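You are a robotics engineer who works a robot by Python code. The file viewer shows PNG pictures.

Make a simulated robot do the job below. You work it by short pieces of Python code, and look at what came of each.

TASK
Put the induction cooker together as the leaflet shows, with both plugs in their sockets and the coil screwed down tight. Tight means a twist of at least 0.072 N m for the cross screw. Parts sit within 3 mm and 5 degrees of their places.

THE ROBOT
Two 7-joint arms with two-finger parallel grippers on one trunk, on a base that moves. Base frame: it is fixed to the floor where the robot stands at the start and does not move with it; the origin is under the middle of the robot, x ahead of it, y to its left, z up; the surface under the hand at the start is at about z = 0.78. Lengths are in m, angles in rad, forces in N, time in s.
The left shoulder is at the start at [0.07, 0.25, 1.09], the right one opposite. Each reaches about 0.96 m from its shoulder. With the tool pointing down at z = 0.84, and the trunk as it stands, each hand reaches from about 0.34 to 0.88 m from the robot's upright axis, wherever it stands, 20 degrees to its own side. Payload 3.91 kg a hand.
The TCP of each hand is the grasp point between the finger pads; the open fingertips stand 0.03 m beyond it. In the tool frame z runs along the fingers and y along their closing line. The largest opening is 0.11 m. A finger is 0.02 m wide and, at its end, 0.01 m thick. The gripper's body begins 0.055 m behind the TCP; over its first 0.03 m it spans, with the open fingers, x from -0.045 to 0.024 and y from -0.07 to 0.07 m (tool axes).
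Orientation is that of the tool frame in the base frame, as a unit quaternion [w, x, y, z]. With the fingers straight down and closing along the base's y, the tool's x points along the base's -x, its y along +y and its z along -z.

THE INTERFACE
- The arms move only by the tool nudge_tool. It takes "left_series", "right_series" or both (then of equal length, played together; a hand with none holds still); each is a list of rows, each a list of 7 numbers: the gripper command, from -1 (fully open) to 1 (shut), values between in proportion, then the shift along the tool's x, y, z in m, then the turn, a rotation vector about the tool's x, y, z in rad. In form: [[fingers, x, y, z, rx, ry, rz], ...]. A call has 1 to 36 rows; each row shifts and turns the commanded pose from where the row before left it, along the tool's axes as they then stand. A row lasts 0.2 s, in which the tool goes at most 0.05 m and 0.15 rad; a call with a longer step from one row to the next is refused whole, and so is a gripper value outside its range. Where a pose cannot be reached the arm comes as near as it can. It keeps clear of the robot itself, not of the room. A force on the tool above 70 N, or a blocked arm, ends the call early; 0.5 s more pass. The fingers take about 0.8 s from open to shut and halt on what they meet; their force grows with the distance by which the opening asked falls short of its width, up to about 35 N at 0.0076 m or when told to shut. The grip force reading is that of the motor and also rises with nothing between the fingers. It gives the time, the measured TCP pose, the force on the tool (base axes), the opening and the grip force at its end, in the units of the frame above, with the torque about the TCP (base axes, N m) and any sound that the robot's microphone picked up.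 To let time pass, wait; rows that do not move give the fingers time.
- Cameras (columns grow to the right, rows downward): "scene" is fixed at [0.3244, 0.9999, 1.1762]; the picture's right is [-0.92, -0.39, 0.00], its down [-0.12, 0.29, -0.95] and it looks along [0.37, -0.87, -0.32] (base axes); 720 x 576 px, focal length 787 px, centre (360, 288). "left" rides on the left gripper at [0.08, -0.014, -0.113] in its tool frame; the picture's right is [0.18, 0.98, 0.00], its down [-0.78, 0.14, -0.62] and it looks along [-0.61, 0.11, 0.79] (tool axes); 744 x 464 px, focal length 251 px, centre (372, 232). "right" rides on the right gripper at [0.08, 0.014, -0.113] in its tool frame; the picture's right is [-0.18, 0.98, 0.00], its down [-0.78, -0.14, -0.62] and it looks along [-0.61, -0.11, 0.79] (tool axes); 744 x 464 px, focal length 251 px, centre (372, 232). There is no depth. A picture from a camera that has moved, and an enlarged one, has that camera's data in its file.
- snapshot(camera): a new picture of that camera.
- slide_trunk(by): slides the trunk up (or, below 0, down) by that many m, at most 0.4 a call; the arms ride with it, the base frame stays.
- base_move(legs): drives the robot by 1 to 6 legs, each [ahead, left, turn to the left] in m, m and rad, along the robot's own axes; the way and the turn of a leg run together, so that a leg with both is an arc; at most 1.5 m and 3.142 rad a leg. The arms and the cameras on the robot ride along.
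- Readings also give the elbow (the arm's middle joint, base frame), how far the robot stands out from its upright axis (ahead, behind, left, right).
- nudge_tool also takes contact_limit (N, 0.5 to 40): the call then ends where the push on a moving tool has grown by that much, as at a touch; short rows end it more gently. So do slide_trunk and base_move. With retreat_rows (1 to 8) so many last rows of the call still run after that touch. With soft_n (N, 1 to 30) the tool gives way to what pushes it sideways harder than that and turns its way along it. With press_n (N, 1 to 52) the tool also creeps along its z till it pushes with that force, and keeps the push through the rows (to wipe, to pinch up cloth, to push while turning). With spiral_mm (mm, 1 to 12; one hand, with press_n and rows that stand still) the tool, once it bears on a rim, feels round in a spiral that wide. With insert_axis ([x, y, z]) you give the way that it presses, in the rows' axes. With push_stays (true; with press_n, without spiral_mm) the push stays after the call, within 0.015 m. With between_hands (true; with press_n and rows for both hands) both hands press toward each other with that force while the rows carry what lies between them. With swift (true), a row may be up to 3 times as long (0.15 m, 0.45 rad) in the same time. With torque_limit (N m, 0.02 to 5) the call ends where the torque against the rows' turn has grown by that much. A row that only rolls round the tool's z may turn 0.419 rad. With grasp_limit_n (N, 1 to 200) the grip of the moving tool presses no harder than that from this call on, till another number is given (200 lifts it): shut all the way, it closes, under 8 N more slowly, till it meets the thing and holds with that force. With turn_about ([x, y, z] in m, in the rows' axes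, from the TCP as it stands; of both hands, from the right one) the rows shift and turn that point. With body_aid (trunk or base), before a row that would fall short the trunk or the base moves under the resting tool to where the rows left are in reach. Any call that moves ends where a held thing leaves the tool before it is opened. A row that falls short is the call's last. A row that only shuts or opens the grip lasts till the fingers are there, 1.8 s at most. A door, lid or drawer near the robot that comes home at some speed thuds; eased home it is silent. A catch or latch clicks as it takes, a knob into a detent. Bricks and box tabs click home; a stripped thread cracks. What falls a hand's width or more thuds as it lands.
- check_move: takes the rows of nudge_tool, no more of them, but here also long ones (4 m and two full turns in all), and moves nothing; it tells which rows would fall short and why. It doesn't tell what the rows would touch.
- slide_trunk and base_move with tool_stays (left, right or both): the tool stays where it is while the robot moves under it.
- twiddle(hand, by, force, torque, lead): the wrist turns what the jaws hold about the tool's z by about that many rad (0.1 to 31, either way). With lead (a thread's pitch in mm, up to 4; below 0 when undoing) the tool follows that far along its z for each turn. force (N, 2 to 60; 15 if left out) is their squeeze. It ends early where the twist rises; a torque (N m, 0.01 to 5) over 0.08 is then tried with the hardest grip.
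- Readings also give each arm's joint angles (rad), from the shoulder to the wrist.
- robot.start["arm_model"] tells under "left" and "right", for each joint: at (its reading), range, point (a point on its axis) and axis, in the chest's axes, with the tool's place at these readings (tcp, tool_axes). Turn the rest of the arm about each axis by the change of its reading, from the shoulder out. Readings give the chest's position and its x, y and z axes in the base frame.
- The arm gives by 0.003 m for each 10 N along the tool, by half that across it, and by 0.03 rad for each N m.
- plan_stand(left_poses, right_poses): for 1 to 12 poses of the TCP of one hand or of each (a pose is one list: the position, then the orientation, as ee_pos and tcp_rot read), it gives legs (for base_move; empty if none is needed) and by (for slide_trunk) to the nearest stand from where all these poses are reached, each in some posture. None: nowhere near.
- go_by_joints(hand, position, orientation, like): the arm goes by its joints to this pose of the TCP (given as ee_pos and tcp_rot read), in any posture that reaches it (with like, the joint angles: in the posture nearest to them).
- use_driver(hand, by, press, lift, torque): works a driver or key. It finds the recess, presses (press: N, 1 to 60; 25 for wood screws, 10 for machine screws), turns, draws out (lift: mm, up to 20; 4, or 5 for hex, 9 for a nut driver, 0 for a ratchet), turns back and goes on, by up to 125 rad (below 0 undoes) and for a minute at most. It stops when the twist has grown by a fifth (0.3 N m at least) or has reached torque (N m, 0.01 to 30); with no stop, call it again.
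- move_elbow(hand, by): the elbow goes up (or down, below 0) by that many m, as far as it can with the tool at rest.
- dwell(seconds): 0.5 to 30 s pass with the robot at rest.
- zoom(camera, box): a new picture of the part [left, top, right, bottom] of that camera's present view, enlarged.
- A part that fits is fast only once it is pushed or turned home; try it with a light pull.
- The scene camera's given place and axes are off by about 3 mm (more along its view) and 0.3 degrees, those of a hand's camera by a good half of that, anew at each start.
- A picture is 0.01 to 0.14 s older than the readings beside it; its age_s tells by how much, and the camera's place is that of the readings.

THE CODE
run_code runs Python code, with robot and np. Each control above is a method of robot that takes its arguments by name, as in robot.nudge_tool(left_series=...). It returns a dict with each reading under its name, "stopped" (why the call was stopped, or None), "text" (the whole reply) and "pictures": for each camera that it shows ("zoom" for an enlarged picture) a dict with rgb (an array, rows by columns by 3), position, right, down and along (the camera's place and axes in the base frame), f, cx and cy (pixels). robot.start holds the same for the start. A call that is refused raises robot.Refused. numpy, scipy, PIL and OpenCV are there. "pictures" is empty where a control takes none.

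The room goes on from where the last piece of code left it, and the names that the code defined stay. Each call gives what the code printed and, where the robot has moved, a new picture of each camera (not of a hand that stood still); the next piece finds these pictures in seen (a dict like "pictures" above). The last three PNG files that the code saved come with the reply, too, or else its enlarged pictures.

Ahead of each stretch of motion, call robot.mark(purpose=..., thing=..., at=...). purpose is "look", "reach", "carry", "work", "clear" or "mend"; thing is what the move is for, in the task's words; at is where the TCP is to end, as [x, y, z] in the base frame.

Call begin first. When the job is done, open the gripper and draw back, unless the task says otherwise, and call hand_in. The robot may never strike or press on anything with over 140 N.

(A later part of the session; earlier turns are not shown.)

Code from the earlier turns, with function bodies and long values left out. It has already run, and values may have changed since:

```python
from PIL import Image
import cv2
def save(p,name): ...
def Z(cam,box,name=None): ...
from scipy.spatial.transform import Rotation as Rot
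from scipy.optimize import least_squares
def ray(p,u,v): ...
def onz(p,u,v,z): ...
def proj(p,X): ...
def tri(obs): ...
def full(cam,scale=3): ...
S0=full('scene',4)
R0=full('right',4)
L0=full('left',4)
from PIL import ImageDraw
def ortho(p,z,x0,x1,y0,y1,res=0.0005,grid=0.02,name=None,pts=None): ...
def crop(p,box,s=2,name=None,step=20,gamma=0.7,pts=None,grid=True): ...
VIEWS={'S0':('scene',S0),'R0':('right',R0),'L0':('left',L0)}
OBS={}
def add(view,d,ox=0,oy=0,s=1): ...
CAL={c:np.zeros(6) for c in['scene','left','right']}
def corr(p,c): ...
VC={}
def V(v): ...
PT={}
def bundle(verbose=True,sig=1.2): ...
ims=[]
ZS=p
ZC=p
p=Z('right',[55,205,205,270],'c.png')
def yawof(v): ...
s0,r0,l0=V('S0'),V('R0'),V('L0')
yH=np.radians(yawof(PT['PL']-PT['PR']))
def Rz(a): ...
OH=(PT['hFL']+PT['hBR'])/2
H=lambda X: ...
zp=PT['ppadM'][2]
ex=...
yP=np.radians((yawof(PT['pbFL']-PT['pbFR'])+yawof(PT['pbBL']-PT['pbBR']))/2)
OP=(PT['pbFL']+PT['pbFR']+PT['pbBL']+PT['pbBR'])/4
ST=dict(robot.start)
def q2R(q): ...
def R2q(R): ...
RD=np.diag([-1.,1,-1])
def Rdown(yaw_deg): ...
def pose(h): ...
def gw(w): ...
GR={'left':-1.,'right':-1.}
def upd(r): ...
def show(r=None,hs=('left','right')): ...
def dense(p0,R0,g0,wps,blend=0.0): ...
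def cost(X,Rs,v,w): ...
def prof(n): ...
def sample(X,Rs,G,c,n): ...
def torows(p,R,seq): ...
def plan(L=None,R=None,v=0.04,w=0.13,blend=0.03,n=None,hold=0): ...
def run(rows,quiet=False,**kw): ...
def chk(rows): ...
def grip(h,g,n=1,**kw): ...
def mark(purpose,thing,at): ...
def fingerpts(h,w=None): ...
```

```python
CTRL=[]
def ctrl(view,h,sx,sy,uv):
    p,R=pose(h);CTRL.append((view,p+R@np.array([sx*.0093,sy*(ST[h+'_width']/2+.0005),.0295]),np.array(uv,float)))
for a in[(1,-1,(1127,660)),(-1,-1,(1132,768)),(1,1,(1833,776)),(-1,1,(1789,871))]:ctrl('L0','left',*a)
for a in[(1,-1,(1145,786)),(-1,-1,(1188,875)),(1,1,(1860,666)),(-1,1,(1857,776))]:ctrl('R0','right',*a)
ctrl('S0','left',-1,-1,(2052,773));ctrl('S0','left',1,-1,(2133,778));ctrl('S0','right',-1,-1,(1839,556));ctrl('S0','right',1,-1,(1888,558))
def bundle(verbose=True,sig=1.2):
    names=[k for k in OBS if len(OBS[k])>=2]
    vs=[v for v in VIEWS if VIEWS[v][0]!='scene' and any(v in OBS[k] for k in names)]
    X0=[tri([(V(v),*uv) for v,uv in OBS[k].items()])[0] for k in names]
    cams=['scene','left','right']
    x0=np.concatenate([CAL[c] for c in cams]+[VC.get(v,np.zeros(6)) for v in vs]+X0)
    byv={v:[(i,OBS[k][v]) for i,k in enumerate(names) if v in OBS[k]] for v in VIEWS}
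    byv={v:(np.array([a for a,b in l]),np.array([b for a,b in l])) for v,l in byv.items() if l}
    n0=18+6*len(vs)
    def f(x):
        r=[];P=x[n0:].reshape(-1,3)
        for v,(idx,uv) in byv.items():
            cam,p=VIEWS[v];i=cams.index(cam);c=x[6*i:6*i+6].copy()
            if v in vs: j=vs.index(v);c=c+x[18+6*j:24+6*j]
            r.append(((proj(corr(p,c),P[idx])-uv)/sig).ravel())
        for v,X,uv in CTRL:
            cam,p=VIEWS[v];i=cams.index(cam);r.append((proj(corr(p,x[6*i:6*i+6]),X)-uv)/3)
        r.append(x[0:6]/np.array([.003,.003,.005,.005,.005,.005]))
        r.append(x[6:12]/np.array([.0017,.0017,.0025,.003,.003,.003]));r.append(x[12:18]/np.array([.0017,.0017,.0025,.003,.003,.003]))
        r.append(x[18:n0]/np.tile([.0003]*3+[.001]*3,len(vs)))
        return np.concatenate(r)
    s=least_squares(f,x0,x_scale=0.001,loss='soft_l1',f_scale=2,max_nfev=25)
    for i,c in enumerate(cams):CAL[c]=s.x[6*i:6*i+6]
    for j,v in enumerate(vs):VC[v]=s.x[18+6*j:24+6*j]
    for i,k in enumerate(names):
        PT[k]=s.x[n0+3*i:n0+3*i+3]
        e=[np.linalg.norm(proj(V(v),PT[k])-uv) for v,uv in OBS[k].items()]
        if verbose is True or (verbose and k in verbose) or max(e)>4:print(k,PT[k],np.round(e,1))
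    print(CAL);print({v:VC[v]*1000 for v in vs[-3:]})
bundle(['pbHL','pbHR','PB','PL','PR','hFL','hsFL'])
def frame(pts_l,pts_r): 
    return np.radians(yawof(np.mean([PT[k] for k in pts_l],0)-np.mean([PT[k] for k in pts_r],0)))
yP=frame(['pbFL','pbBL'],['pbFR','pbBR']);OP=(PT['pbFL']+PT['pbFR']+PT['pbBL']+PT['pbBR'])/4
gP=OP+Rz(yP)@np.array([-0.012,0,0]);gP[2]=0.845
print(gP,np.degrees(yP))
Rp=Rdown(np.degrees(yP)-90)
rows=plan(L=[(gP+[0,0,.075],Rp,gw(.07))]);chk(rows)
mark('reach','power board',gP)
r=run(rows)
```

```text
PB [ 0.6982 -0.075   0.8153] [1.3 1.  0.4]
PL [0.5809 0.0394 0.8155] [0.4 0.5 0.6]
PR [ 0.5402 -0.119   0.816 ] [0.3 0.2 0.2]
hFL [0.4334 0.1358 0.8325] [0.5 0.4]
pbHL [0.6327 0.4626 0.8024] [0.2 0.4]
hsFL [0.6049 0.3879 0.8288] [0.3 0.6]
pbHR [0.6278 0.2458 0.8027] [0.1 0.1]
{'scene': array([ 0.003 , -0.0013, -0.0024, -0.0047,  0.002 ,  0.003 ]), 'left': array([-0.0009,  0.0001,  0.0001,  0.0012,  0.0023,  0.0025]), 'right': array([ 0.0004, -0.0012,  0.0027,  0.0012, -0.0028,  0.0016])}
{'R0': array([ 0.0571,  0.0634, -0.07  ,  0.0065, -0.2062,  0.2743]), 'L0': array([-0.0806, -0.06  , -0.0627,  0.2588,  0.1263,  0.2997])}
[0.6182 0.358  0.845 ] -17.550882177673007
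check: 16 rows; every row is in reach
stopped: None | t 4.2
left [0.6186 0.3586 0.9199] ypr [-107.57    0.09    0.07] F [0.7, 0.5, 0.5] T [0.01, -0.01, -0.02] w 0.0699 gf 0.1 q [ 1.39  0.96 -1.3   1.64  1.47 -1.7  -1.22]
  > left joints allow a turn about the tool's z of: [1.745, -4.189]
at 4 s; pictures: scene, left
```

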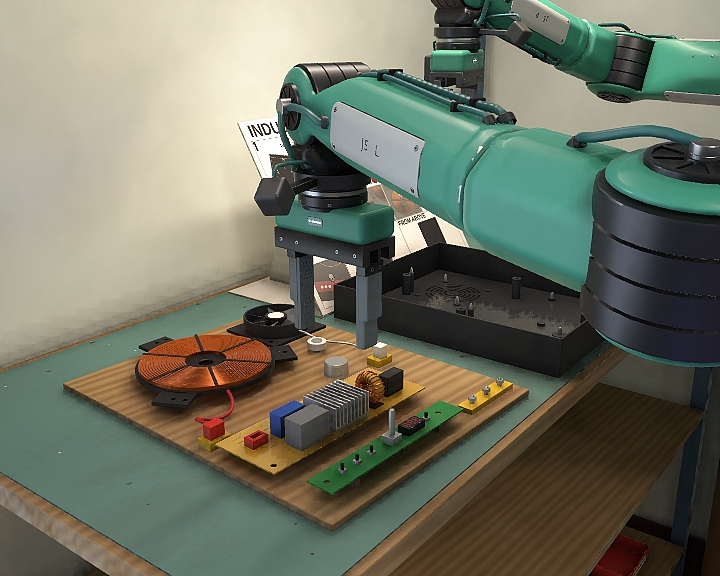

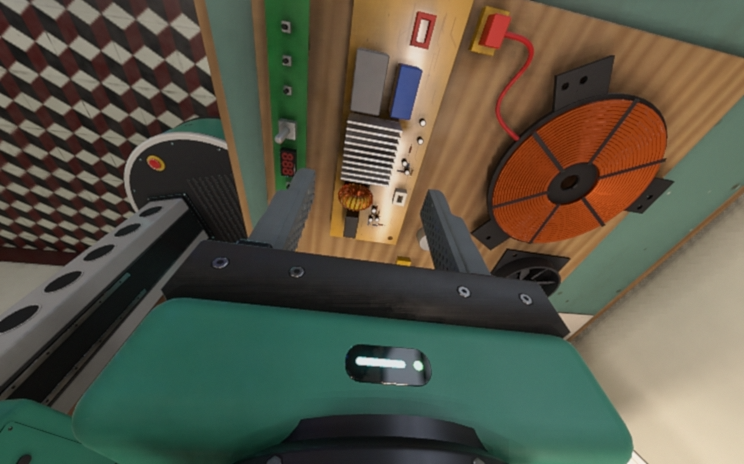

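```python
def newview(name,cam):
    p=full(cam,4);VIEWS[name]=(cam,p)
    POSES[name]={h:pose(h) for h in('left','right')}
    return p
POSES={}
def patches(view,pts,name='a.png',r=30,s=3,cols=7,gamma=0.65):
    p=V(view);im=Image.fromarray(np.asarray(p['rgb']));tiles=[];patches.c={}
    if not isinstance(pts,dict):pts={k:PT[k] for k in pts}
    for k,X in pts.items():
        u,v=proj(p,X)
        if not(0<u<im.width and 0<v<im.height):continue
        t=im.transform((2*r*s,2*r*s),Image.AFFINE,(1/s,0,u-r,0,1/s,v-r),Image.BICUBIC)
        t=Image.fromarray((255*(np.asarray(t)/255.)**gamma).astype(np.uint8));d=ImageDraw.Draw(t);c=r*s
        for a,b in[(-12,-4),(4,12)]:d.line([c+a,c,c+b,c],fill=(255,0,255));d.line([c,c+a,c,c+b],fill=(255,0,255))
        d.point([c,c],fill=(255,0,255));d.text((2,2),k,fill=(0,255,255));d.rectangle([0,0,2*c-1,2*c-1],outline=(0,0,0))
        patches.c[k]=(u,v,len(tiles));tiles.append(t)
    W=2*r*s;n=len(tiles);cols=min(cols,n);I=Image.new('RGB',(W*cols,W*(-(-n//cols))))
    for i,t in enumerate(tiles):I.paste(t,(W*(i%cols),W*(i//cols)))
    patches.m=(view,r,s,cols);I.save(name)
def pick(d):
    "d: name -> pixel in the patch sheet"
    view,r,s,cols=patches.m;W=2*r*s
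    for k,(x,y) in d.items():
        u,v,i=patches.c[k];dx=x-(W*(i%cols)+r*s);dy=y-(W*(i//cols)+r*s)
        assert abs(dx)<r*s and abs(dy)<r*s,k
        OBS.setdefault(k,{})[view]=(u+dx/s,v+dy/s)
L1=newview('L1','left')
PT['coPL']=onz(V('S0'),*OBS['coPL']['S0'],PT['coHL'][2]);PT['wsock']=onz(V('L0'),*OBS['wsock']['L0'],PT['rsock'][2])
patches('L1','pbHR pbBR rsock wsock hsFL hsBL hsFR gcFL gcBL btn1 btn2 btn3 shaft rplug coHL coPL coC coHR coHB coPB fanH fanC'.split())
ortho(V('L1'),PT['coHL'][2],0.68,0.94,0.16,0.48,0.00025,0.02,'b.png')
```

```text
at 4 s; pictures: a.png, b.png
```

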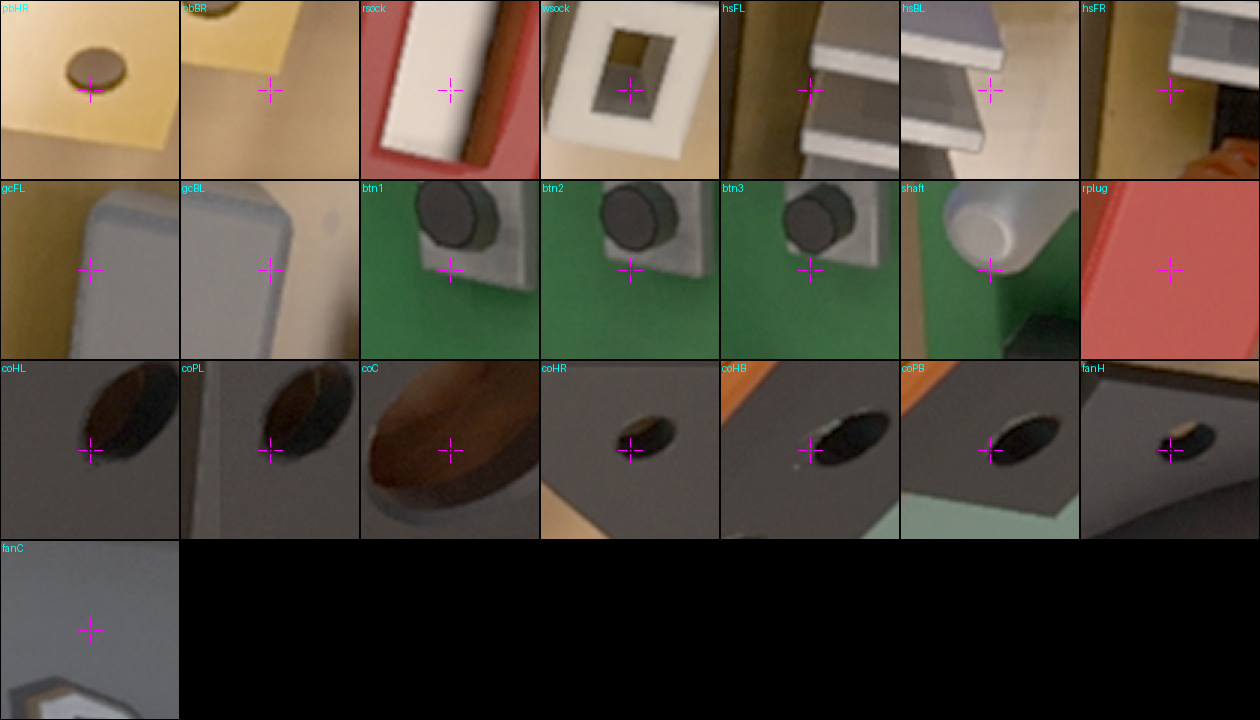

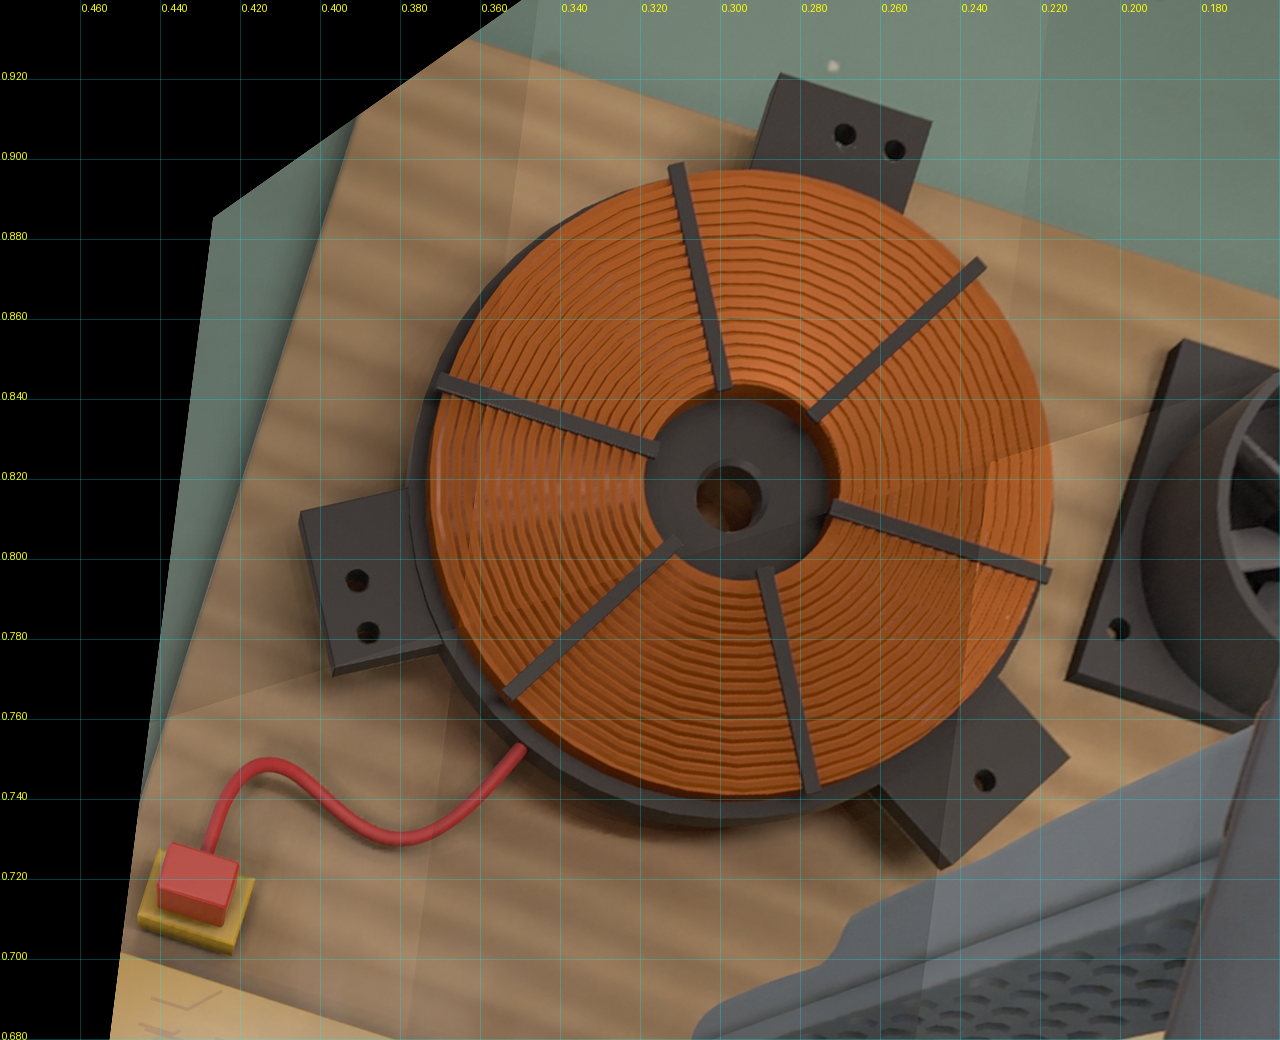

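```python
pick(dict(pbHR=(96,70),pbBR=(279,74),wsock=(633,74),hsFR=(1170,72),btn1=(447,213),btn2=(628,217),btn3=(808,223),shaft=(982,238),coHL=(132,410),coPL=(307,412),coHR=(646,438),coHB=(851,438),coPB=(1026,440),fanH=(1187,441)))
bundle('pbHR pbHL pbBR wsock hsFR btn1 btn3 shaft coHL coPL coHR coHB coPB fanH PB PL PR hFL'.split())
patches('L1','pbHR pbBR rsock wsock hsFL hsBL hsFR gcFL gcBL btn1 btn2 btn3 shaft rplug coHL coPL coC coHR coHB coPB fanH'.split(),r=45,s=2)
S1=newview('S1','scene')
crop(S1,[1100,900,1700,1450],2,'b.png',50,0.7,pts=proj(V('S1'),fingerpts('left')))
```

```text
PB [ 0.6992 -0.0746  0.8151] [1.4 1.  0.5]
PL [0.5818 0.04   0.8151] [0.4 0.5 0.7]
PR [ 0.541  -0.1186  0.8152] [0.3 0.2 0.2]
hFL [0.434  0.1364 0.8317] [0.4 0.3]
pbHL [0.6337 0.4638 0.8026] [0.2 0.3]
pbBR [0.6346 0.2355 0.8022] [0.7 0.6 0.1 0.5]
shaft [0.5506 0.3841 0.8367] [0.6 0.7 0.6]
btn1 [0.5718 0.4508 0.8118] [0.4 1.  0.3]
btn3 [0.5595 0.4128 0.8118] [0.7 1.4 0.9]
hsFR [0.5909 0.3423 0.8285] [1.3 2.1 1.2]
pbHR [0.6288 0.2469 0.8025] [0.5 0.1 0.4]
wsock [0.6429 0.3045 0.8115] [0.1 0.1]
fanH [0.7904 0.1878 0.7917] [0.1 0.5 0.4]
coHR [0.7447 0.2334 0.8037] [0.5 0.7 0.3]
coHB [0.9054 0.2687 0.8038] [0.2 0.3 0.3]
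coPB [0.9017 0.2563 0.8038] [0.7 0.6 0.3]
coHL [0.7942 0.39   0.8038] [0.5 0.4 0.5]
coPL [0.7812 0.3873 0.8039] [0.3 0.2]
{'scene': array([ 0.003 , -0.0012, -0.0042, -0.0046,  0.001 ,  0.0064]), 'left': array([-0.0006, -0.0001,  0.0003, -0.0013,  0.002 ,  0.0023]), 'right': array([ 0.0002, -0.0015,  0.0026, -0.0012, -0.0015,  0.0028])}
{'R0': array([ 0.1016,  0.135 , -0.0502, -0.3984,  0.0075,  0.4492]), 'L0': array([ 0.273 ,  0.0037, -0.3284, -0.021 ,  0.8922,  0.9527]), 'L1': array([ 0.05  ,  0.2284,  0.4157, -0.5598,  0.0296, -0.4971])}
at 4 s; pictures: a.png, b.png
```

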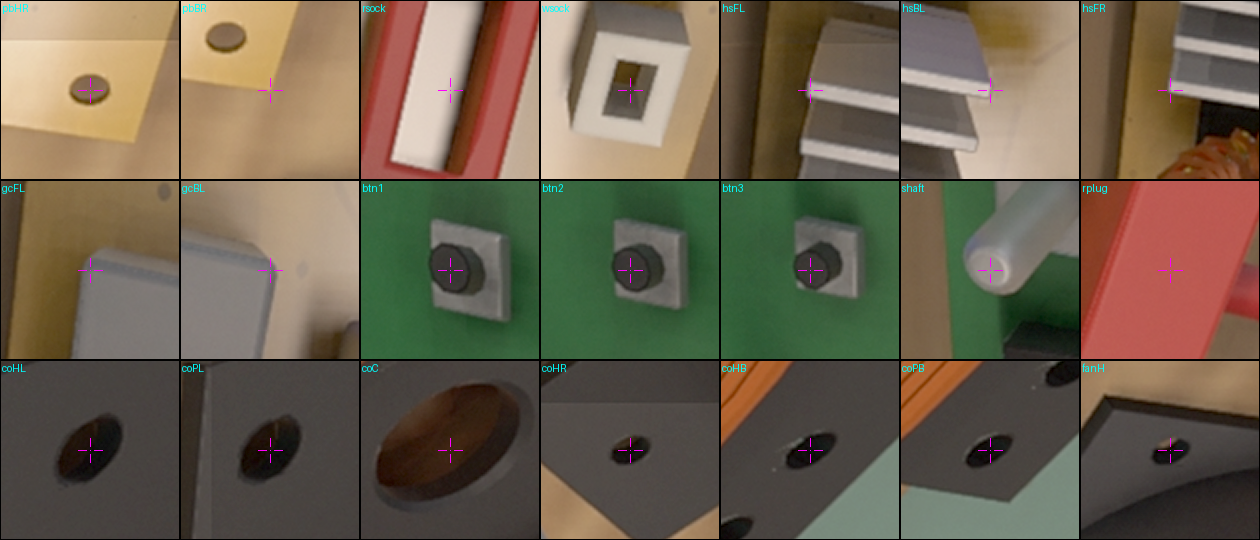

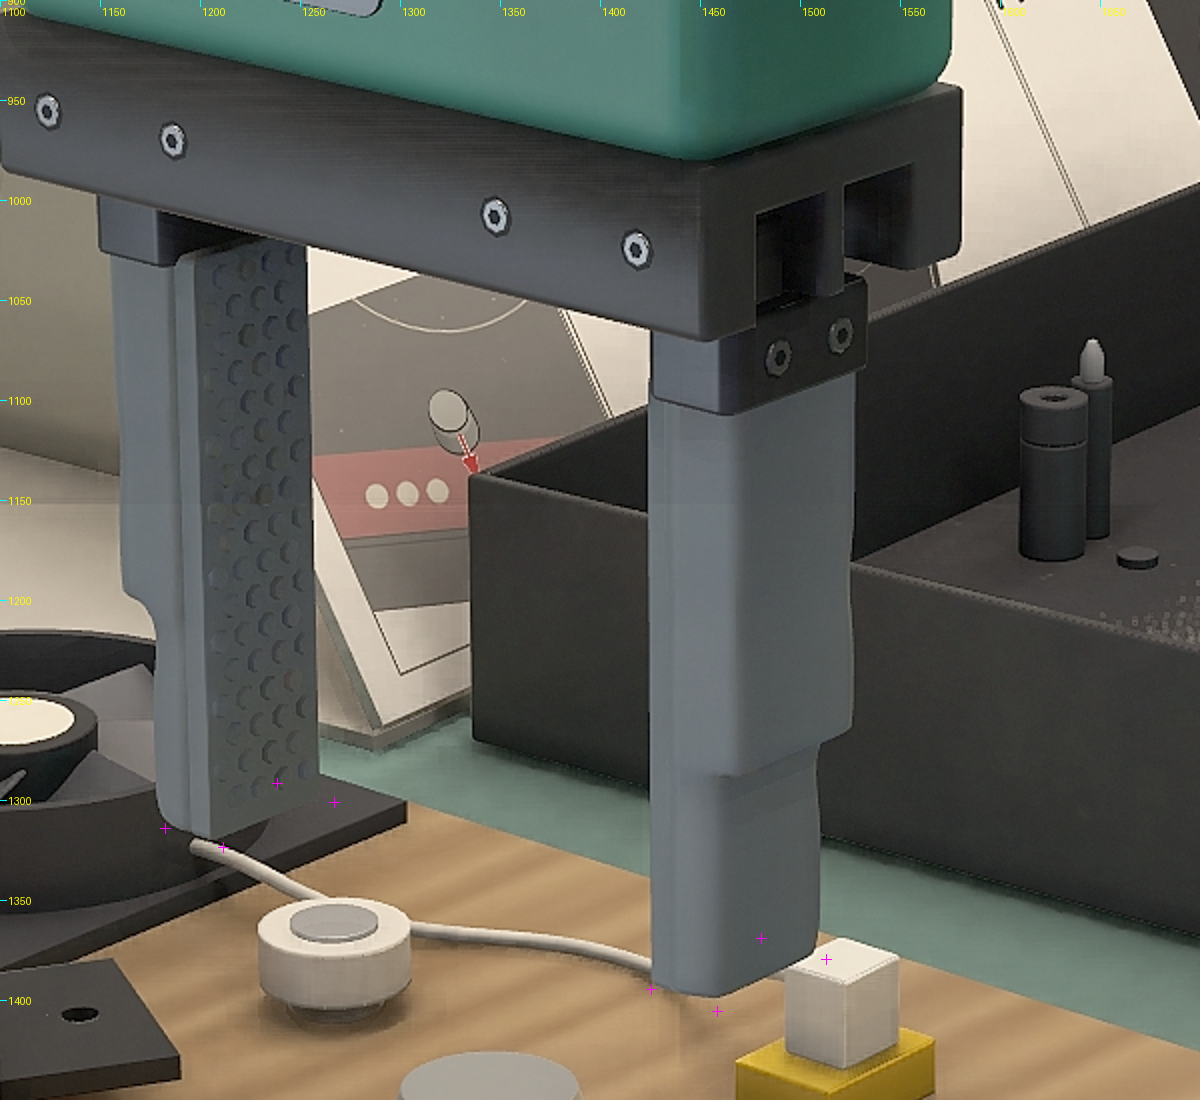

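```python
yP=frame(['pbFL','pbBL'],['pbFR','pbBR']);OP=(PT['pbFL']+PT['pbFR']+PT['pbBL']+PT['pbBR'])/4
hs=(PT['hsBL']+PT['hsFR'])/2;print(hs,Rz(yP).T@(hs-OP),np.degrees(yP))
gP=hs.copy();gP[2]=0.8445;Rp=Rdown(np.degrees(yP)-90)
mark('reach','power board',gP)
r=run(plan(L=[(gP,Rp,gw(.07))],v=0.025))
r=grip('left',1.0)
```

```text
[0.6192 0.3591 0.8284] [-0.0121 -0.      0.0261] -17.560568926733005
stopped: None | t 5.6
left [0.6194 0.3577 0.8457] ypr [-107.57    0.09    0.07] F [0.1, -0.8, 0.4] T [0.03, -0.02, 0.01] w 0.0699 gf 0.1 q [ 1.28  0.96 -1.32  1.63  1.4  -1.6  -1.22]
  > left joints allow a turn about the tool's z of: [1.745, -4.189]
stopped: None | t 6.7
left [0.619  0.357  0.8461] ypr [-107.57    0.      0.  ] F [0.1, -0.4, 0.0] T [0.04, -0.02, -0.01] w 0.0432 gf 34.9 q [ 1.28  0.96 -1.31  1.63  1.4  -1.6  -1.22]
  > left joints allow a turn about the tool's z of: [1.745, -4.189]
at 7 s; pictures: scene, left
```

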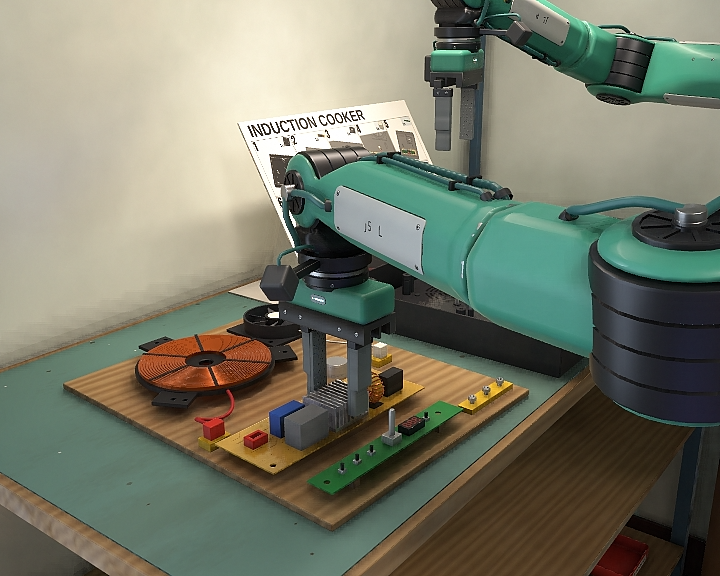

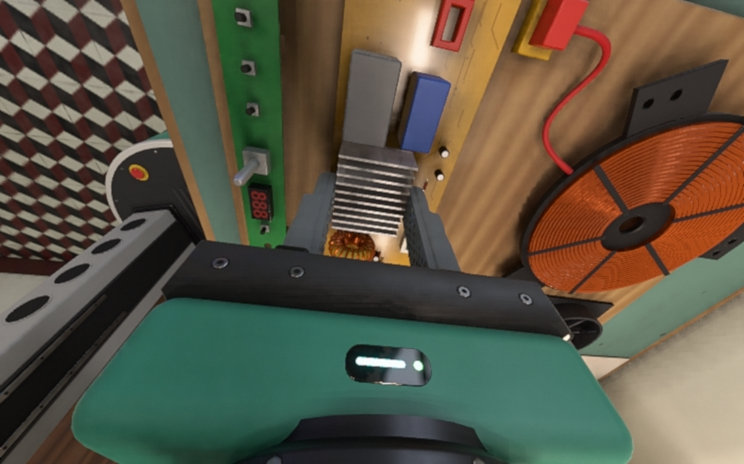

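```python
S2=newview('S2','scene');L2=newview('L2','left')
patches('S2','pbHL pbFL pbBL pbFR rsock gcFL cbHL'.split(),'a.png',r=20,s=4)
patches('L2','rsock gcFL gcBL hsFL hsBL btn1 btn2 btn3 shaft coHL coPL coHR coHB coPB'.split(),'b.png',r=45,s=2)
def housing():
    global yH,OH
    yH=frame(['PL'],['PR']);OH=(PT['PL']+PT['PR'])/2+Rz(yH)@np.array([0.0023,0,0]);OH[2]=0
    print('housing',np.degrees(yH),OH)
housing()
W=lambda a,l,z:OH+Rz(yH)@np.array([a,l,z])
s0,l0=V('S0'),V('L0');zp=PT['ppadM'][2]
for k,v in(('ppinL',l0),('ppinR',s0),('ppadLB',l0),('ppadRF',s0)):
    X=onz(v,*list(OBS[k].values())[0],zp+(.0088 if 'pin' in k else 0));print(k,H(X))
for k in 'PB pinB PL pinL PR fpin1 fpin2 fpadBL fpadFR ppadM cpinL cmid hFL hBR flBR'.split():print(k,H(PT[k]))
for k in 'pbHL pbHR wsock rsock'.split():print(k,Rz(yP).T@(PT[k]-OP))
```

```text
housing -14.400359312437562 [ 0.5636 -0.0399  0.    ]
ppinL [-0.1117  0.1035  0.7966]
ppinR [-0.0498 -0.1062  0.7966]
ppadLB [-0.0508  0.1037  0.7878]
ppadRF [-0.1116 -0.1045  0.7878]
PB [0.14   0.0001 0.8151]
pinB [ 0.14   -0.0132  0.8232]
PL [-0.0023  0.0819  0.8151]
pinL [-0.0139  0.0752  0.8231]
PR [-0.0023 -0.0819  0.8152]
fpin1 [ 0.1232 -0.0862  0.7971]
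fpin2 [ 0.0531 -0.0041  0.7973]
fpadBL [ 0.1233 -0.0043  0.7856]
fpadFR [ 0.0471 -0.0863  0.7856]
ppadM [-0.0818 -0.0004  0.7878]
cpinL [-0.1457  0.0896  0.8244]
cmid [-0.1455  0.      0.8152]
hFL [-0.1694  0.1385  0.8317]
hBR [ 0.1692 -0.1397  0.8307]
flBR [ 0.167  -0.1368  0.7843]
pbHL [-0.0298  0.1042  0.0004]
pbHR [ 0.031  -0.104   0.0003]
wsock [ 0.027  -0.0449  0.0093]
rsock [0.0104 0.0876 0.0088]
at 7 s; pictures: a.png, b.png
```

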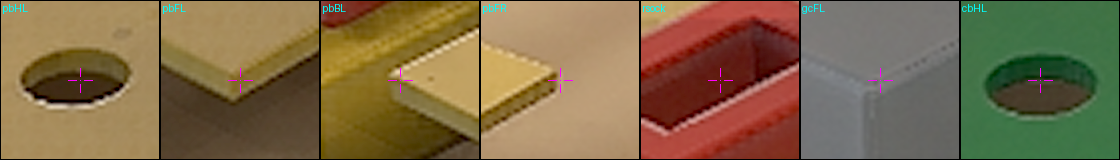

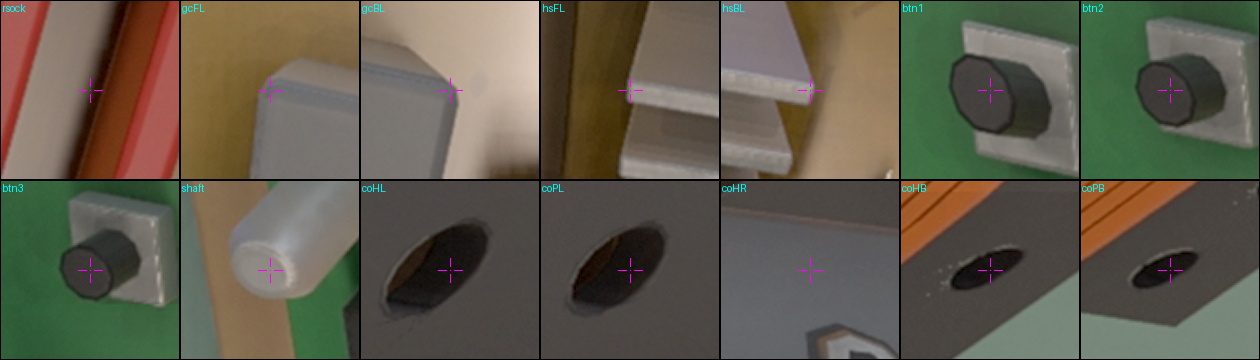

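```python
pick(dict(btn1=(982,94),btn2=(1165,93),btn3=(86,271),shaft=(264,268),coHL=(437,265),coPL=(618,268),coHB=(987,269),coPB=(1165,270)))
bundle(False);housing()
yP=frame(['pbFL','pbBL'],['pbFR','pbBR']);OP=(PT['pbFL']+PT['pbFR']+PT['pbBL']+PT['pbBR'])/4
def inhand(h,O,Ro):
    p,R=pose(h);return R.T@(O-p),R.T@Ro
def tcpfor(ih,O,Ro):
    R=Ro@ih[1].T;return O-R@ih[0],R
ihP=inhand('left',OP+[0.0002,0,0],Rz(yP));print(ihP)
tP,RtP=tcpfor(ihP,W(-0.0811,0,PT['ppadM'][2]+.0016),Rz(yH));print(tP)
p,R=pose('left')
rows=plan(L=[(p+[0,0,.07],R,1),(tP+[0,0,.085],RtP,1),(tP+[0,0,.016],RtP,1)],v=0.035,blend=0.025);chk(rows)
mark('carry','power board',tP)
r=run(rows)
```

```text
{'scene': array([ 0.0031, -0.0008, -0.0045, -0.0044,  0.0011,  0.0055]), 'left': array([-0.0004, -0.    ,  0.0003, -0.0004,  0.0014,  0.0019]), 'right': array([ 0.0002, -0.0015,  0.0026, -0.0009, -0.0017,  0.0023])}
{'L0': array([ 0.287 , -0.0319, -0.3036,  0.0882,  1.2537,  0.8867]), 'L1': array([-0.1229,  0.1724,  0.5157, -0.875 ,  0.0407, -0.844 ]), 'L2': array([ 0.2407,  0.0613, -0.0721,  0.2929, -0.2041,  0.3172])}
housing -14.3864365811347 [ 0.5635 -0.04    0.    ]
(array([0.0021, 0.0116, 0.0441]), array([[ 0.0003,  1.    ,  0.    ],
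       [ 1.    , -0.0003,  0.    ],
       [ 0.    ,  0.    , -1.    ]]))
[ 0.4732 -0.0189  0.8336]
check: 17 rows; every row is in reach
stopped: None | t 11.1
left [ 0.4705 -0.0166  0.8489] ypr [-104.63    0.09    0.07] F [0.4, -0.9, -3.5] T [0.01, -0.01, -0.02] w 0.0432 gf 34.9 q [ 1.38  0.31 -1.48  1.91  1.4  -1.66 -0.24]
  > left joints allow a turn about the tool's z of: [2.618, -3.316]
at 11 s; pictures: scene, left
```

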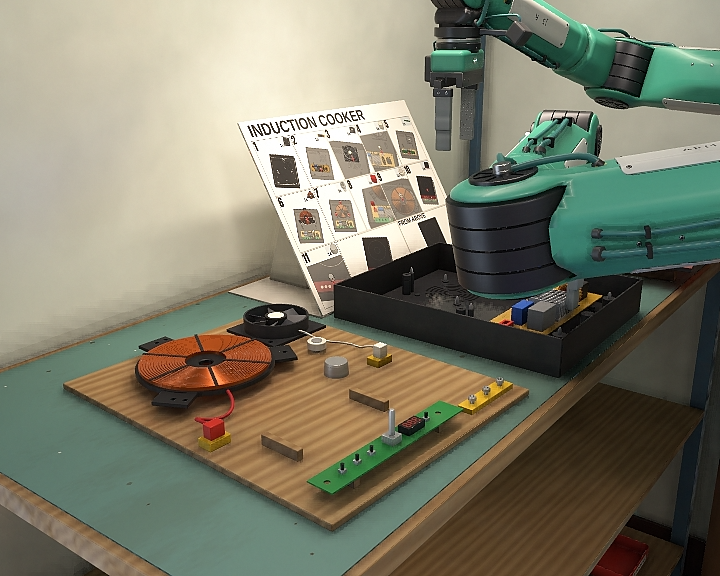

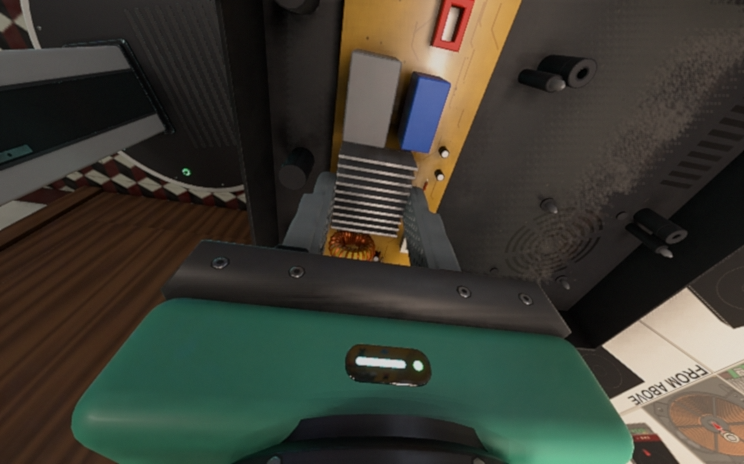

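```python
print(ST['left_elbow'],ST['chest position'],ST['robot x, y, heading'])
L3=newview('L3','left');S3=newview('S3','scene')
patches('L3','PL pinL PB pinB fpin1 fpin2 cmid fpadBL fpadFR'.split(),'a.png',r=45,s=2)
p,R=pose('left')
def held(h,ih,X): 
    p,R=pose(h);return p+R@(ih[0]+ih[1]@np.array(X))
bp={k:held('left',ihP,Rz(yP).T@(PT[k]-OP)) for k in 'pbHR pbBR pbFR pbBL rsock gcFL'.split()}
bp['ppinR']=W(-.0507,-.1041,.7966)
patches('S3',bp,'b.png',r=30,s=3)
crop(S3,[1900,1050,2500,1400],2,'c.png',50,0.7)
```

```text
[0.4495, 0.3532, 1.0071] [0.0051, -0.0006, 1.0825] [0.002, -0.0033, 0.004]
at 11 s; pictures: a.png, b.png, c.png
```

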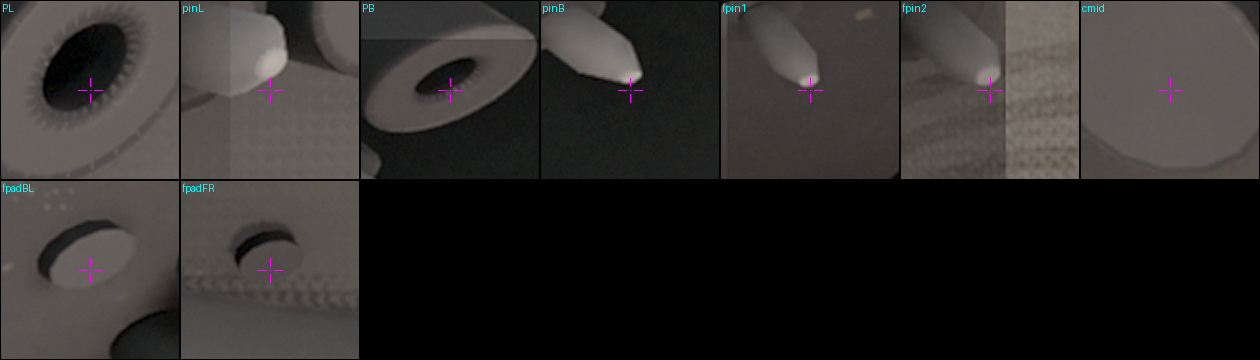

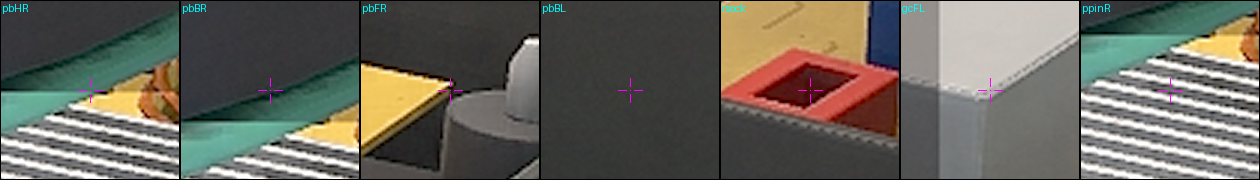

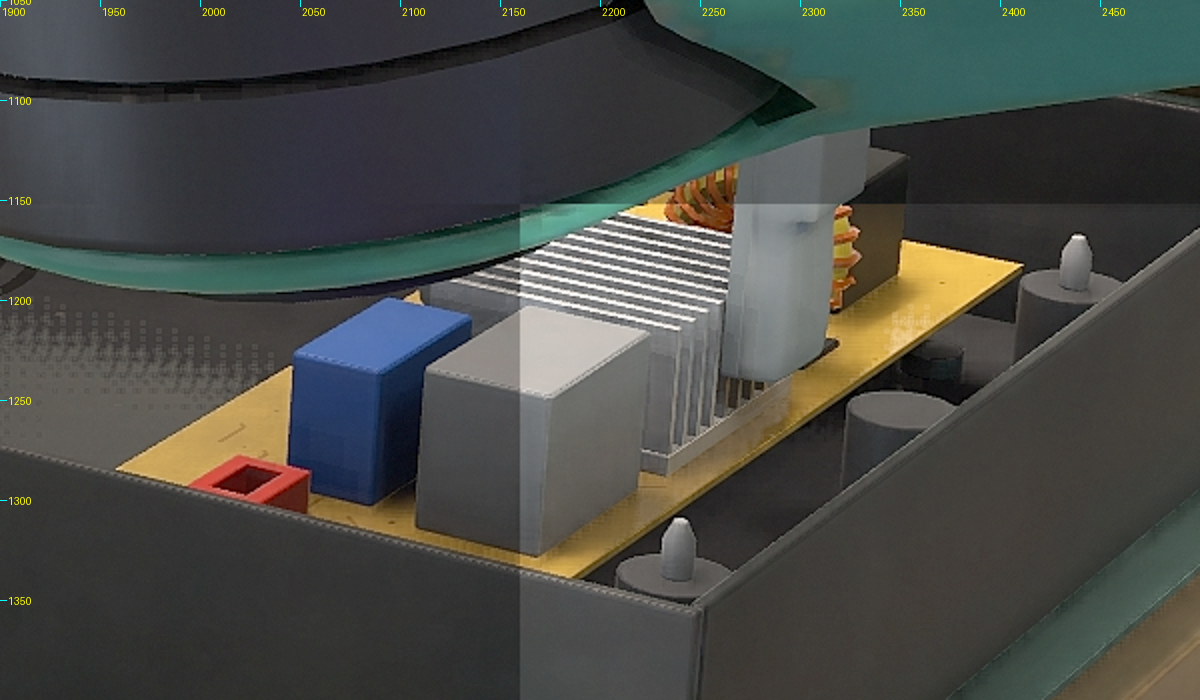

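```python
pick(dict(PL=(85,67),pinL=(271,65),PB=(446,77),pinB=(631,77),fpin1=(809,79),fpin2=(988,76),fpadBL=(93,258),fpadFR=(272,259)))
bundle('PL PR PB pinL'.split());housing()
def truepose(view,h):
    "TCP pose as the fitted camera sees it"
    cam,p=VIEWS[view];a=corr(p,CAL[cam]);b=V(view);P,R=POSES[view][h]
    Ma=np.array([a['right'],a['down'],a['along']]).T;Mb=np.array([b['right'],b['down'],b['along']]).T
    D=Mb@Ma.T;return b['position']+D@(P-a['position']),D@R
for v in('L1','L2','L3'):
    a,b=truepose(v,'left');print(v,(a-POSES[v]['left'][0])*1000,np.degrees(Rot.from_matrix(b@POSES[v]['left'][1].T).as_rotvec()))
yP=frame(['pbFL','pbBL'],['pbFR','pbBR']);OP=(PT['pbFL']+PT['pbFR']+PT['pbBL']+PT['pbBR'])/4
p2,R2=truepose('L2','left');ihP=(R2.T@(OP+[.0002,0,0]-p2),R2.T@Rz(yP))
tP,RtP=tcpfor(ihP,W(-0.0811,0,PT['ppadM'][2]+.0016),Rz(yH));p3,R3=truepose('L3','left');print(tP,p3,tP-p3,np.degrees(Rot.from_matrix(RtP@R3.T).as_rotvec()))
```

```text
Traceback (most recent call last):
  File "code22", line 2, in <module>
    pick(dict(PL=(85,67),pinL=(271,65),PB=(446,77),pinB=(631,77),fpin1=(809,79),fpin2=(988,76),fpadBL=(93,258),fpadFR=(272,259)))
    ~~~~^^^^^^^^^^^^^^^^^^^^^^^^^^^^^^^^^^^^^^^^^^^^^^^^^^^^^^^^^^^^^^^^^^^^^^^^^^^^^^^^^^^^^^^^^^^^^^^^^^^^^^^^^^^^^^^^^^^^^^^^^
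  File "code16", line 25, in pick
    u,v,i=patches.c[k];dx=x-(W*(i%cols)+r*s);dy=y-(W*(i//cols)+r*s)
          ~~~~~~~~~^^^
KeyError: 'PL'
at 11 s; pictures: none, as the robot has not moved
```

```python
patches('L3','PL pinL PB pinB fpin1 fpin2 cmid fpadBL fpadFR'.split(),'/tmp/x.png',r=45,s=2)
pick(dict(PL=(85,67),pinL=(271,65),PB=(446,77),pinB=(631,77),fpin1=(809,79),fpin2=(988,76),fpadBL=(93,258),fpadFR=(272,259)))
bundle('PL PR PB pinL'.split());housing()
def truepose(view,h):
    "TCP pose as the fitted camera sees it"
    cam,p=VIEWS[view];a=corr(p,CAL[cam]);b=V(view);P,R=POSES[view][h]
    Ma=np.array([a['right'],a['down'],a['along']]).T;Mb=np.array([b['right'],b['down'],b['along']]).T
    D=Mb@Ma.T;return b['position']+D@(P-a['position']),D@R
for v in('L1','L2','L3'):
    a,b=truepose(v,'left');print(v,(a-POSES[v]['left'][0])*1000,np.degrees(Rot.from_matrix(b@POSES[v]['left'][1].T).as_rotvec()))
yP=frame(['pbFL','pbBL'],['pbFR','pbBR']);OP=(PT['pbFL']+PT['pbFR']+PT['pbBL']+PT['pbBR'])/4
p2,R2=truepose('L2','left');ihP=(R2.T@(OP+[.0002,0,0]-p2),R2.T@Rz(yP))
tP,RtP=tcpfor(ihP,W(-0.0811,0,PT['ppadM'][2]+.0016),Rz(yH));p3,R3=truepose('L3','left');print(tP,p3,tP-p3,np.degrees(Rot.from_matrix(RtP@R3.T).as_rotvec()))
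```

```text
PB [ 0.6988 -0.0745  0.8149] [1.8 0.6 0.7 0.5]
PL [0.5813 0.0404 0.8149] [1.  0.2 0.9 0.6]
pinL [0.5686 0.0369 0.8231] [0.5 0.8 0.4 0.4]
PR [ 0.5407 -0.1183  0.8152] [0.3 0.4 0.2]
{'scene': array([ 0.0028, -0.0013, -0.0038, -0.0048,  0.0014,  0.0065]), 'left': array([-0.0004,  0.0002,  0.0003, -0.0003,  0.0013,  0.003 ]), 'right': array([ 0.0002, -0.0014,  0.0027, -0.0001, -0.0015,  0.0031])}
{'L1': array([-0.1642,  0.102 ,  0.4863, -0.6333,  0.0021, -1.0107]), 'L2': array([ 0.2131,  0.0085, -0.1786,  0.5189, -0.1997,  0.1761]), 'L3': array([ 0.0633,  0.4088,  0.0428, -0.5702, -0.1402,  0.4618])}
housing -14.371415039706548 [ 0.5632 -0.0395  0.    ]
L1 [-0.2255 -0.4281 -0.2694] [-0.0317  0.0397  0.0457]
L2 [0.2053 0.1381 0.1041] [ 0.0299 -0.0009 -0.015 ]
L3 [ 0.0139 -0.4141  0.2645] [-0.0333 -0.0074 -0.0259]
[ 0.4732 -0.0185  0.8332] [ 0.4705 -0.017   0.8492] [ 0.0027 -0.0015 -0.016 ] [-0.0072  0.0988  0.2897]
at 11 s; pictures: x.png
```

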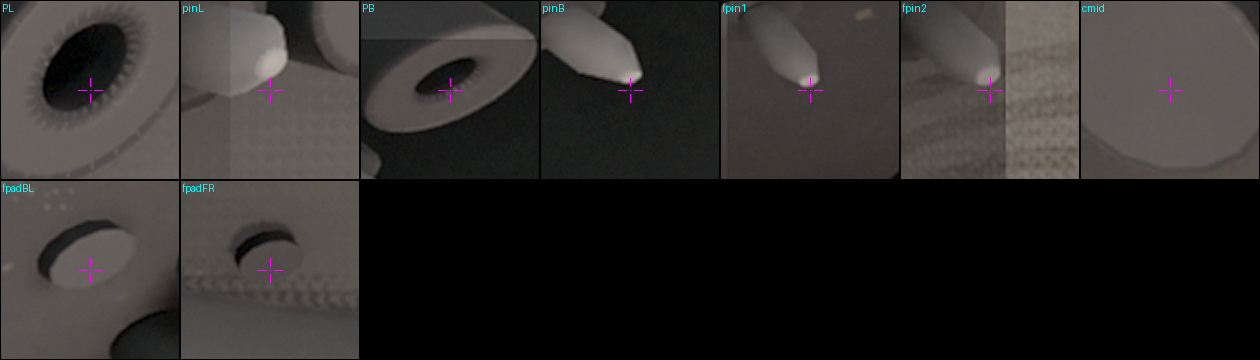

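```python
off=p3-pose('left')[0]
r=run(plan(L=[(tP-off+[0,0,.0115],RtP,1)],n=2))
e=tP-off-pose('left')[0];print(e)
if np.linalg.norm(e[:2])<0.0013:
    r=run(plan(L=[(tP-off+[0,0,-.002],RtP,1)],n=4),contact_limit=5)
    print(tP-off-pose('left')[0])
```

```text
stopped: None | t 11.9
left [ 0.474  -0.0192  0.844 ] ypr [-104.22    0.      0.  ] F [0.4, -0.9, -2.0] T [0.03, 0.02, 0.0] w 0.0432 gf 34.9 q [ 1.37  0.3  -1.48  1.89  1.39 -1.65 -0.24]
  > left joints allow a turn about the tool's z of: [2.618, -3.316]
[-0.0008  0.0011 -0.0111]
at 12 s; pictures: scene, left
```

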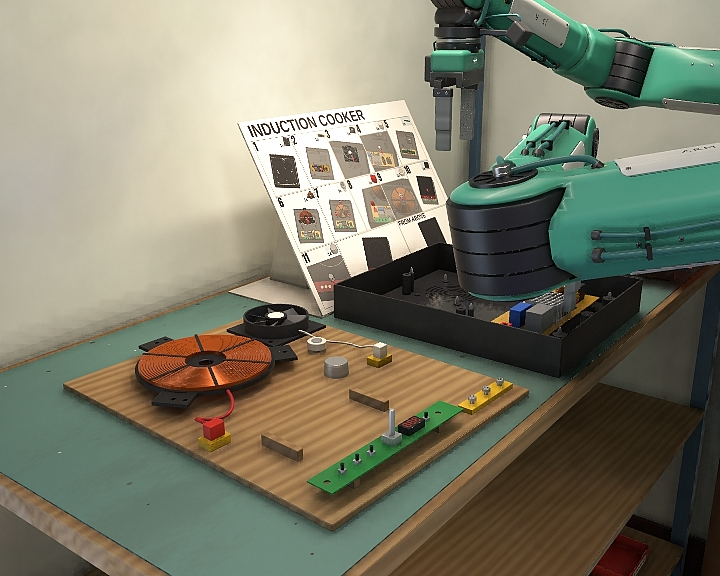

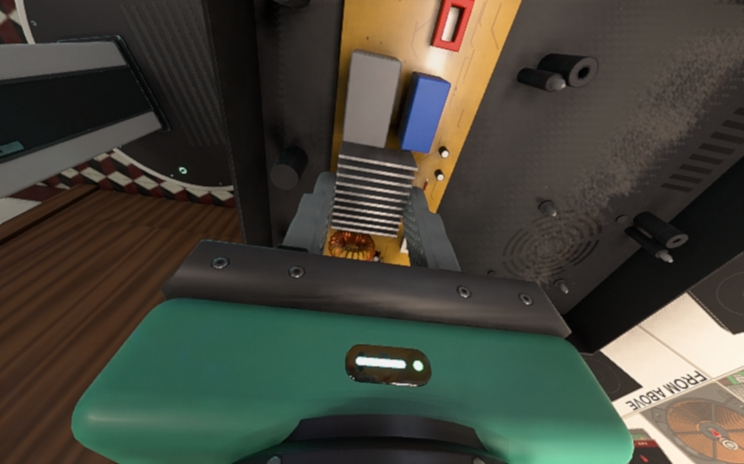

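```python
def gray(im): return cv2.cvtColor(np.asarray(im),cv2.COLOR_RGB2GRAY).astype(np.float32)
def match(ref,new,k,rad=0.006,search=0.005,res=0.0001,X=None):
    "find point k of view ref in view new by matching level patches; returns uv and score"
    X=PT[k] if X is None else X
    a,b=V(ref),V(new)
    Xa=onz(a,*OBS[k][ref],X[2]) if ref in OBS.get(k,{}) else X
    def pat(p,C,r):
        n=int(r/res);g=np.arange(-n,n+1)*res;A,B=np.meshgrid(g,g,indexing='ij')
        uv=(proj(p,C+np.stack([A,B,0*A],-1))-.5).astype(np.float32)
        return cv2.remap(gray(p['rgb']),uv[...,0],uv[...,1],cv2.INTER_LINEAR)
    T=pat(a,Xa,rad);I=pat(b,X,rad+search)
    c=cv2.matchTemplate(I,T,cv2.TM_CCOEFF_NORMED);i,j=np.unravel_index(c.argmax(),c.shape);n=(c.shape[0]-1)/2
    d=np.array([(i-n)*res,(j-n)*res,0]);return proj(b,X+d),c.max(),d
def track(ref,new,names,addobs=True,**kw):
    ds=[]
    for k in names:
        uv,s,d=match(ref,new,k,**kw);print(' ',k,'score %.2f'%s,np.round(d[:2]*1000,2))
        if s>0.8:
            ds.append(d)
            if addobs:OBS.setdefault(k,{})[new]=tuple(uv)
    return np.median(ds,0) if ds else None
L4=newview('L4','left')
print(track('L3','L4',['PL','PB','fpin2','fpadBL','pinL'],addobs=False))
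```

```text
PL score 0.99 [-0.5  0.9]
  PB score 0.92 [-1.9  2.2]
  fpin2 score 0.87 [-0.6  2. ]
  fpadBL score 1.00 [-1.1  2. ]
  pinL score 0.99 [-0.5  0.9]
[-0.0006  0.002   0.    ]
at 12 s; pictures: 199_zoom.png, 200_zoom.png, 201_zoom.png
```

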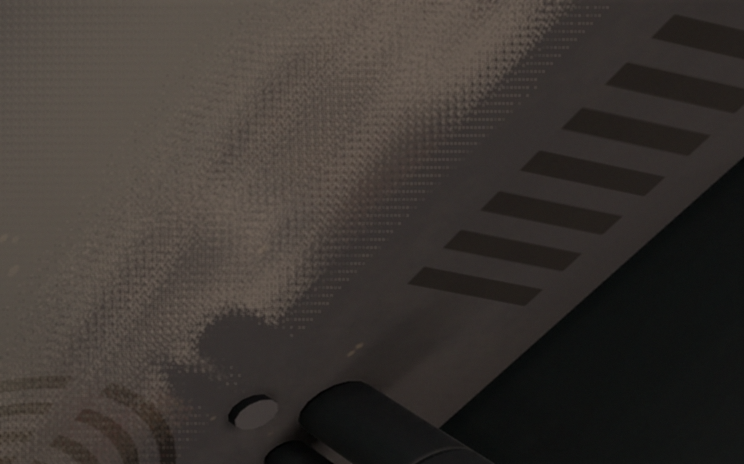

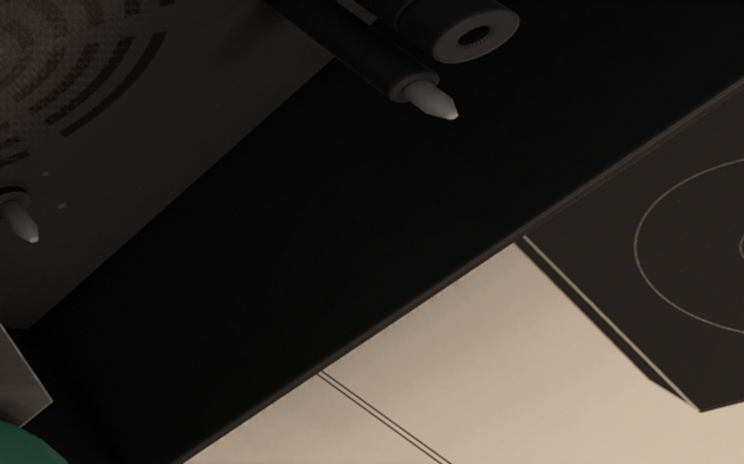

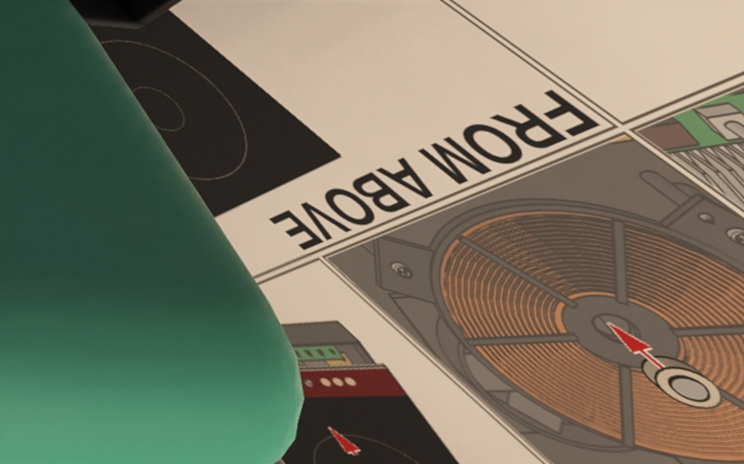

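```python
def pnp(view,names=None,sp=.0008,sr=.002):
    cam,p=VIEWS[view];names=[k for k in (names or OBS) if view in OBS.get(k,{}) and k in PT]
    X=np.array([PT[k] for k in names]);uv=np.array([OBS[k][view] for k in names])
    f=lambda c:np.concatenate([((proj(corr(p,CAL[cam]+c),X)-uv)/1.0).ravel(),c/np.array([sp]*3+[sr]*3)])
    s=least_squares(f,np.zeros(6),x_scale=.001,loss='soft_l1',f_scale=2);VC[view]=s.x
    a,b=truepose(view,cam);P,R=POSES[view][cam]
    print(view,'res',np.round(np.linalg.norm(proj(V(view),X)-uv,axis=1),1),'dp',np.round((a-P)*1000,2),'drot',np.round(np.degrees(Rot.from_matrix(b@R.T).as_rotvec()),2))
    return a,b
track('L3','L4',['PL','PB','fpin2','fpadBL','pinL','pinB','fpin1'])
p4,R4=pnp('L4');print(tP-p4,np.degrees(Rot.from_matrix(RtP@R4.T).as_rotvec()))
Image.new('RGB',(8,8)).save('a.png')
```

```text
PL score 0.99 [-0.5  0.9]
  PB score 0.92 [-1.9  2.2]
  fpin2 score 0.87 [-0.6  2. ]
  fpadBL score 1.00 [-1.1  2. ]
  pinL score 0.99 [-0.5  0.9]
  pinB score 1.00 [-2.   2.6]
  fpin1 score 0.99 [-1.3  3.2]
L4 res [0.9 0.2 0.2 0.5 0.3 1.1 0.7] dp [-0.52 -0.53  1.48] drot [-0.09  0.   -0.06]
[-0.0003  0.0012 -0.0123] [ 0.1242 -0.0013 -0.0915]
at 12 s; pictures: a.png
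```

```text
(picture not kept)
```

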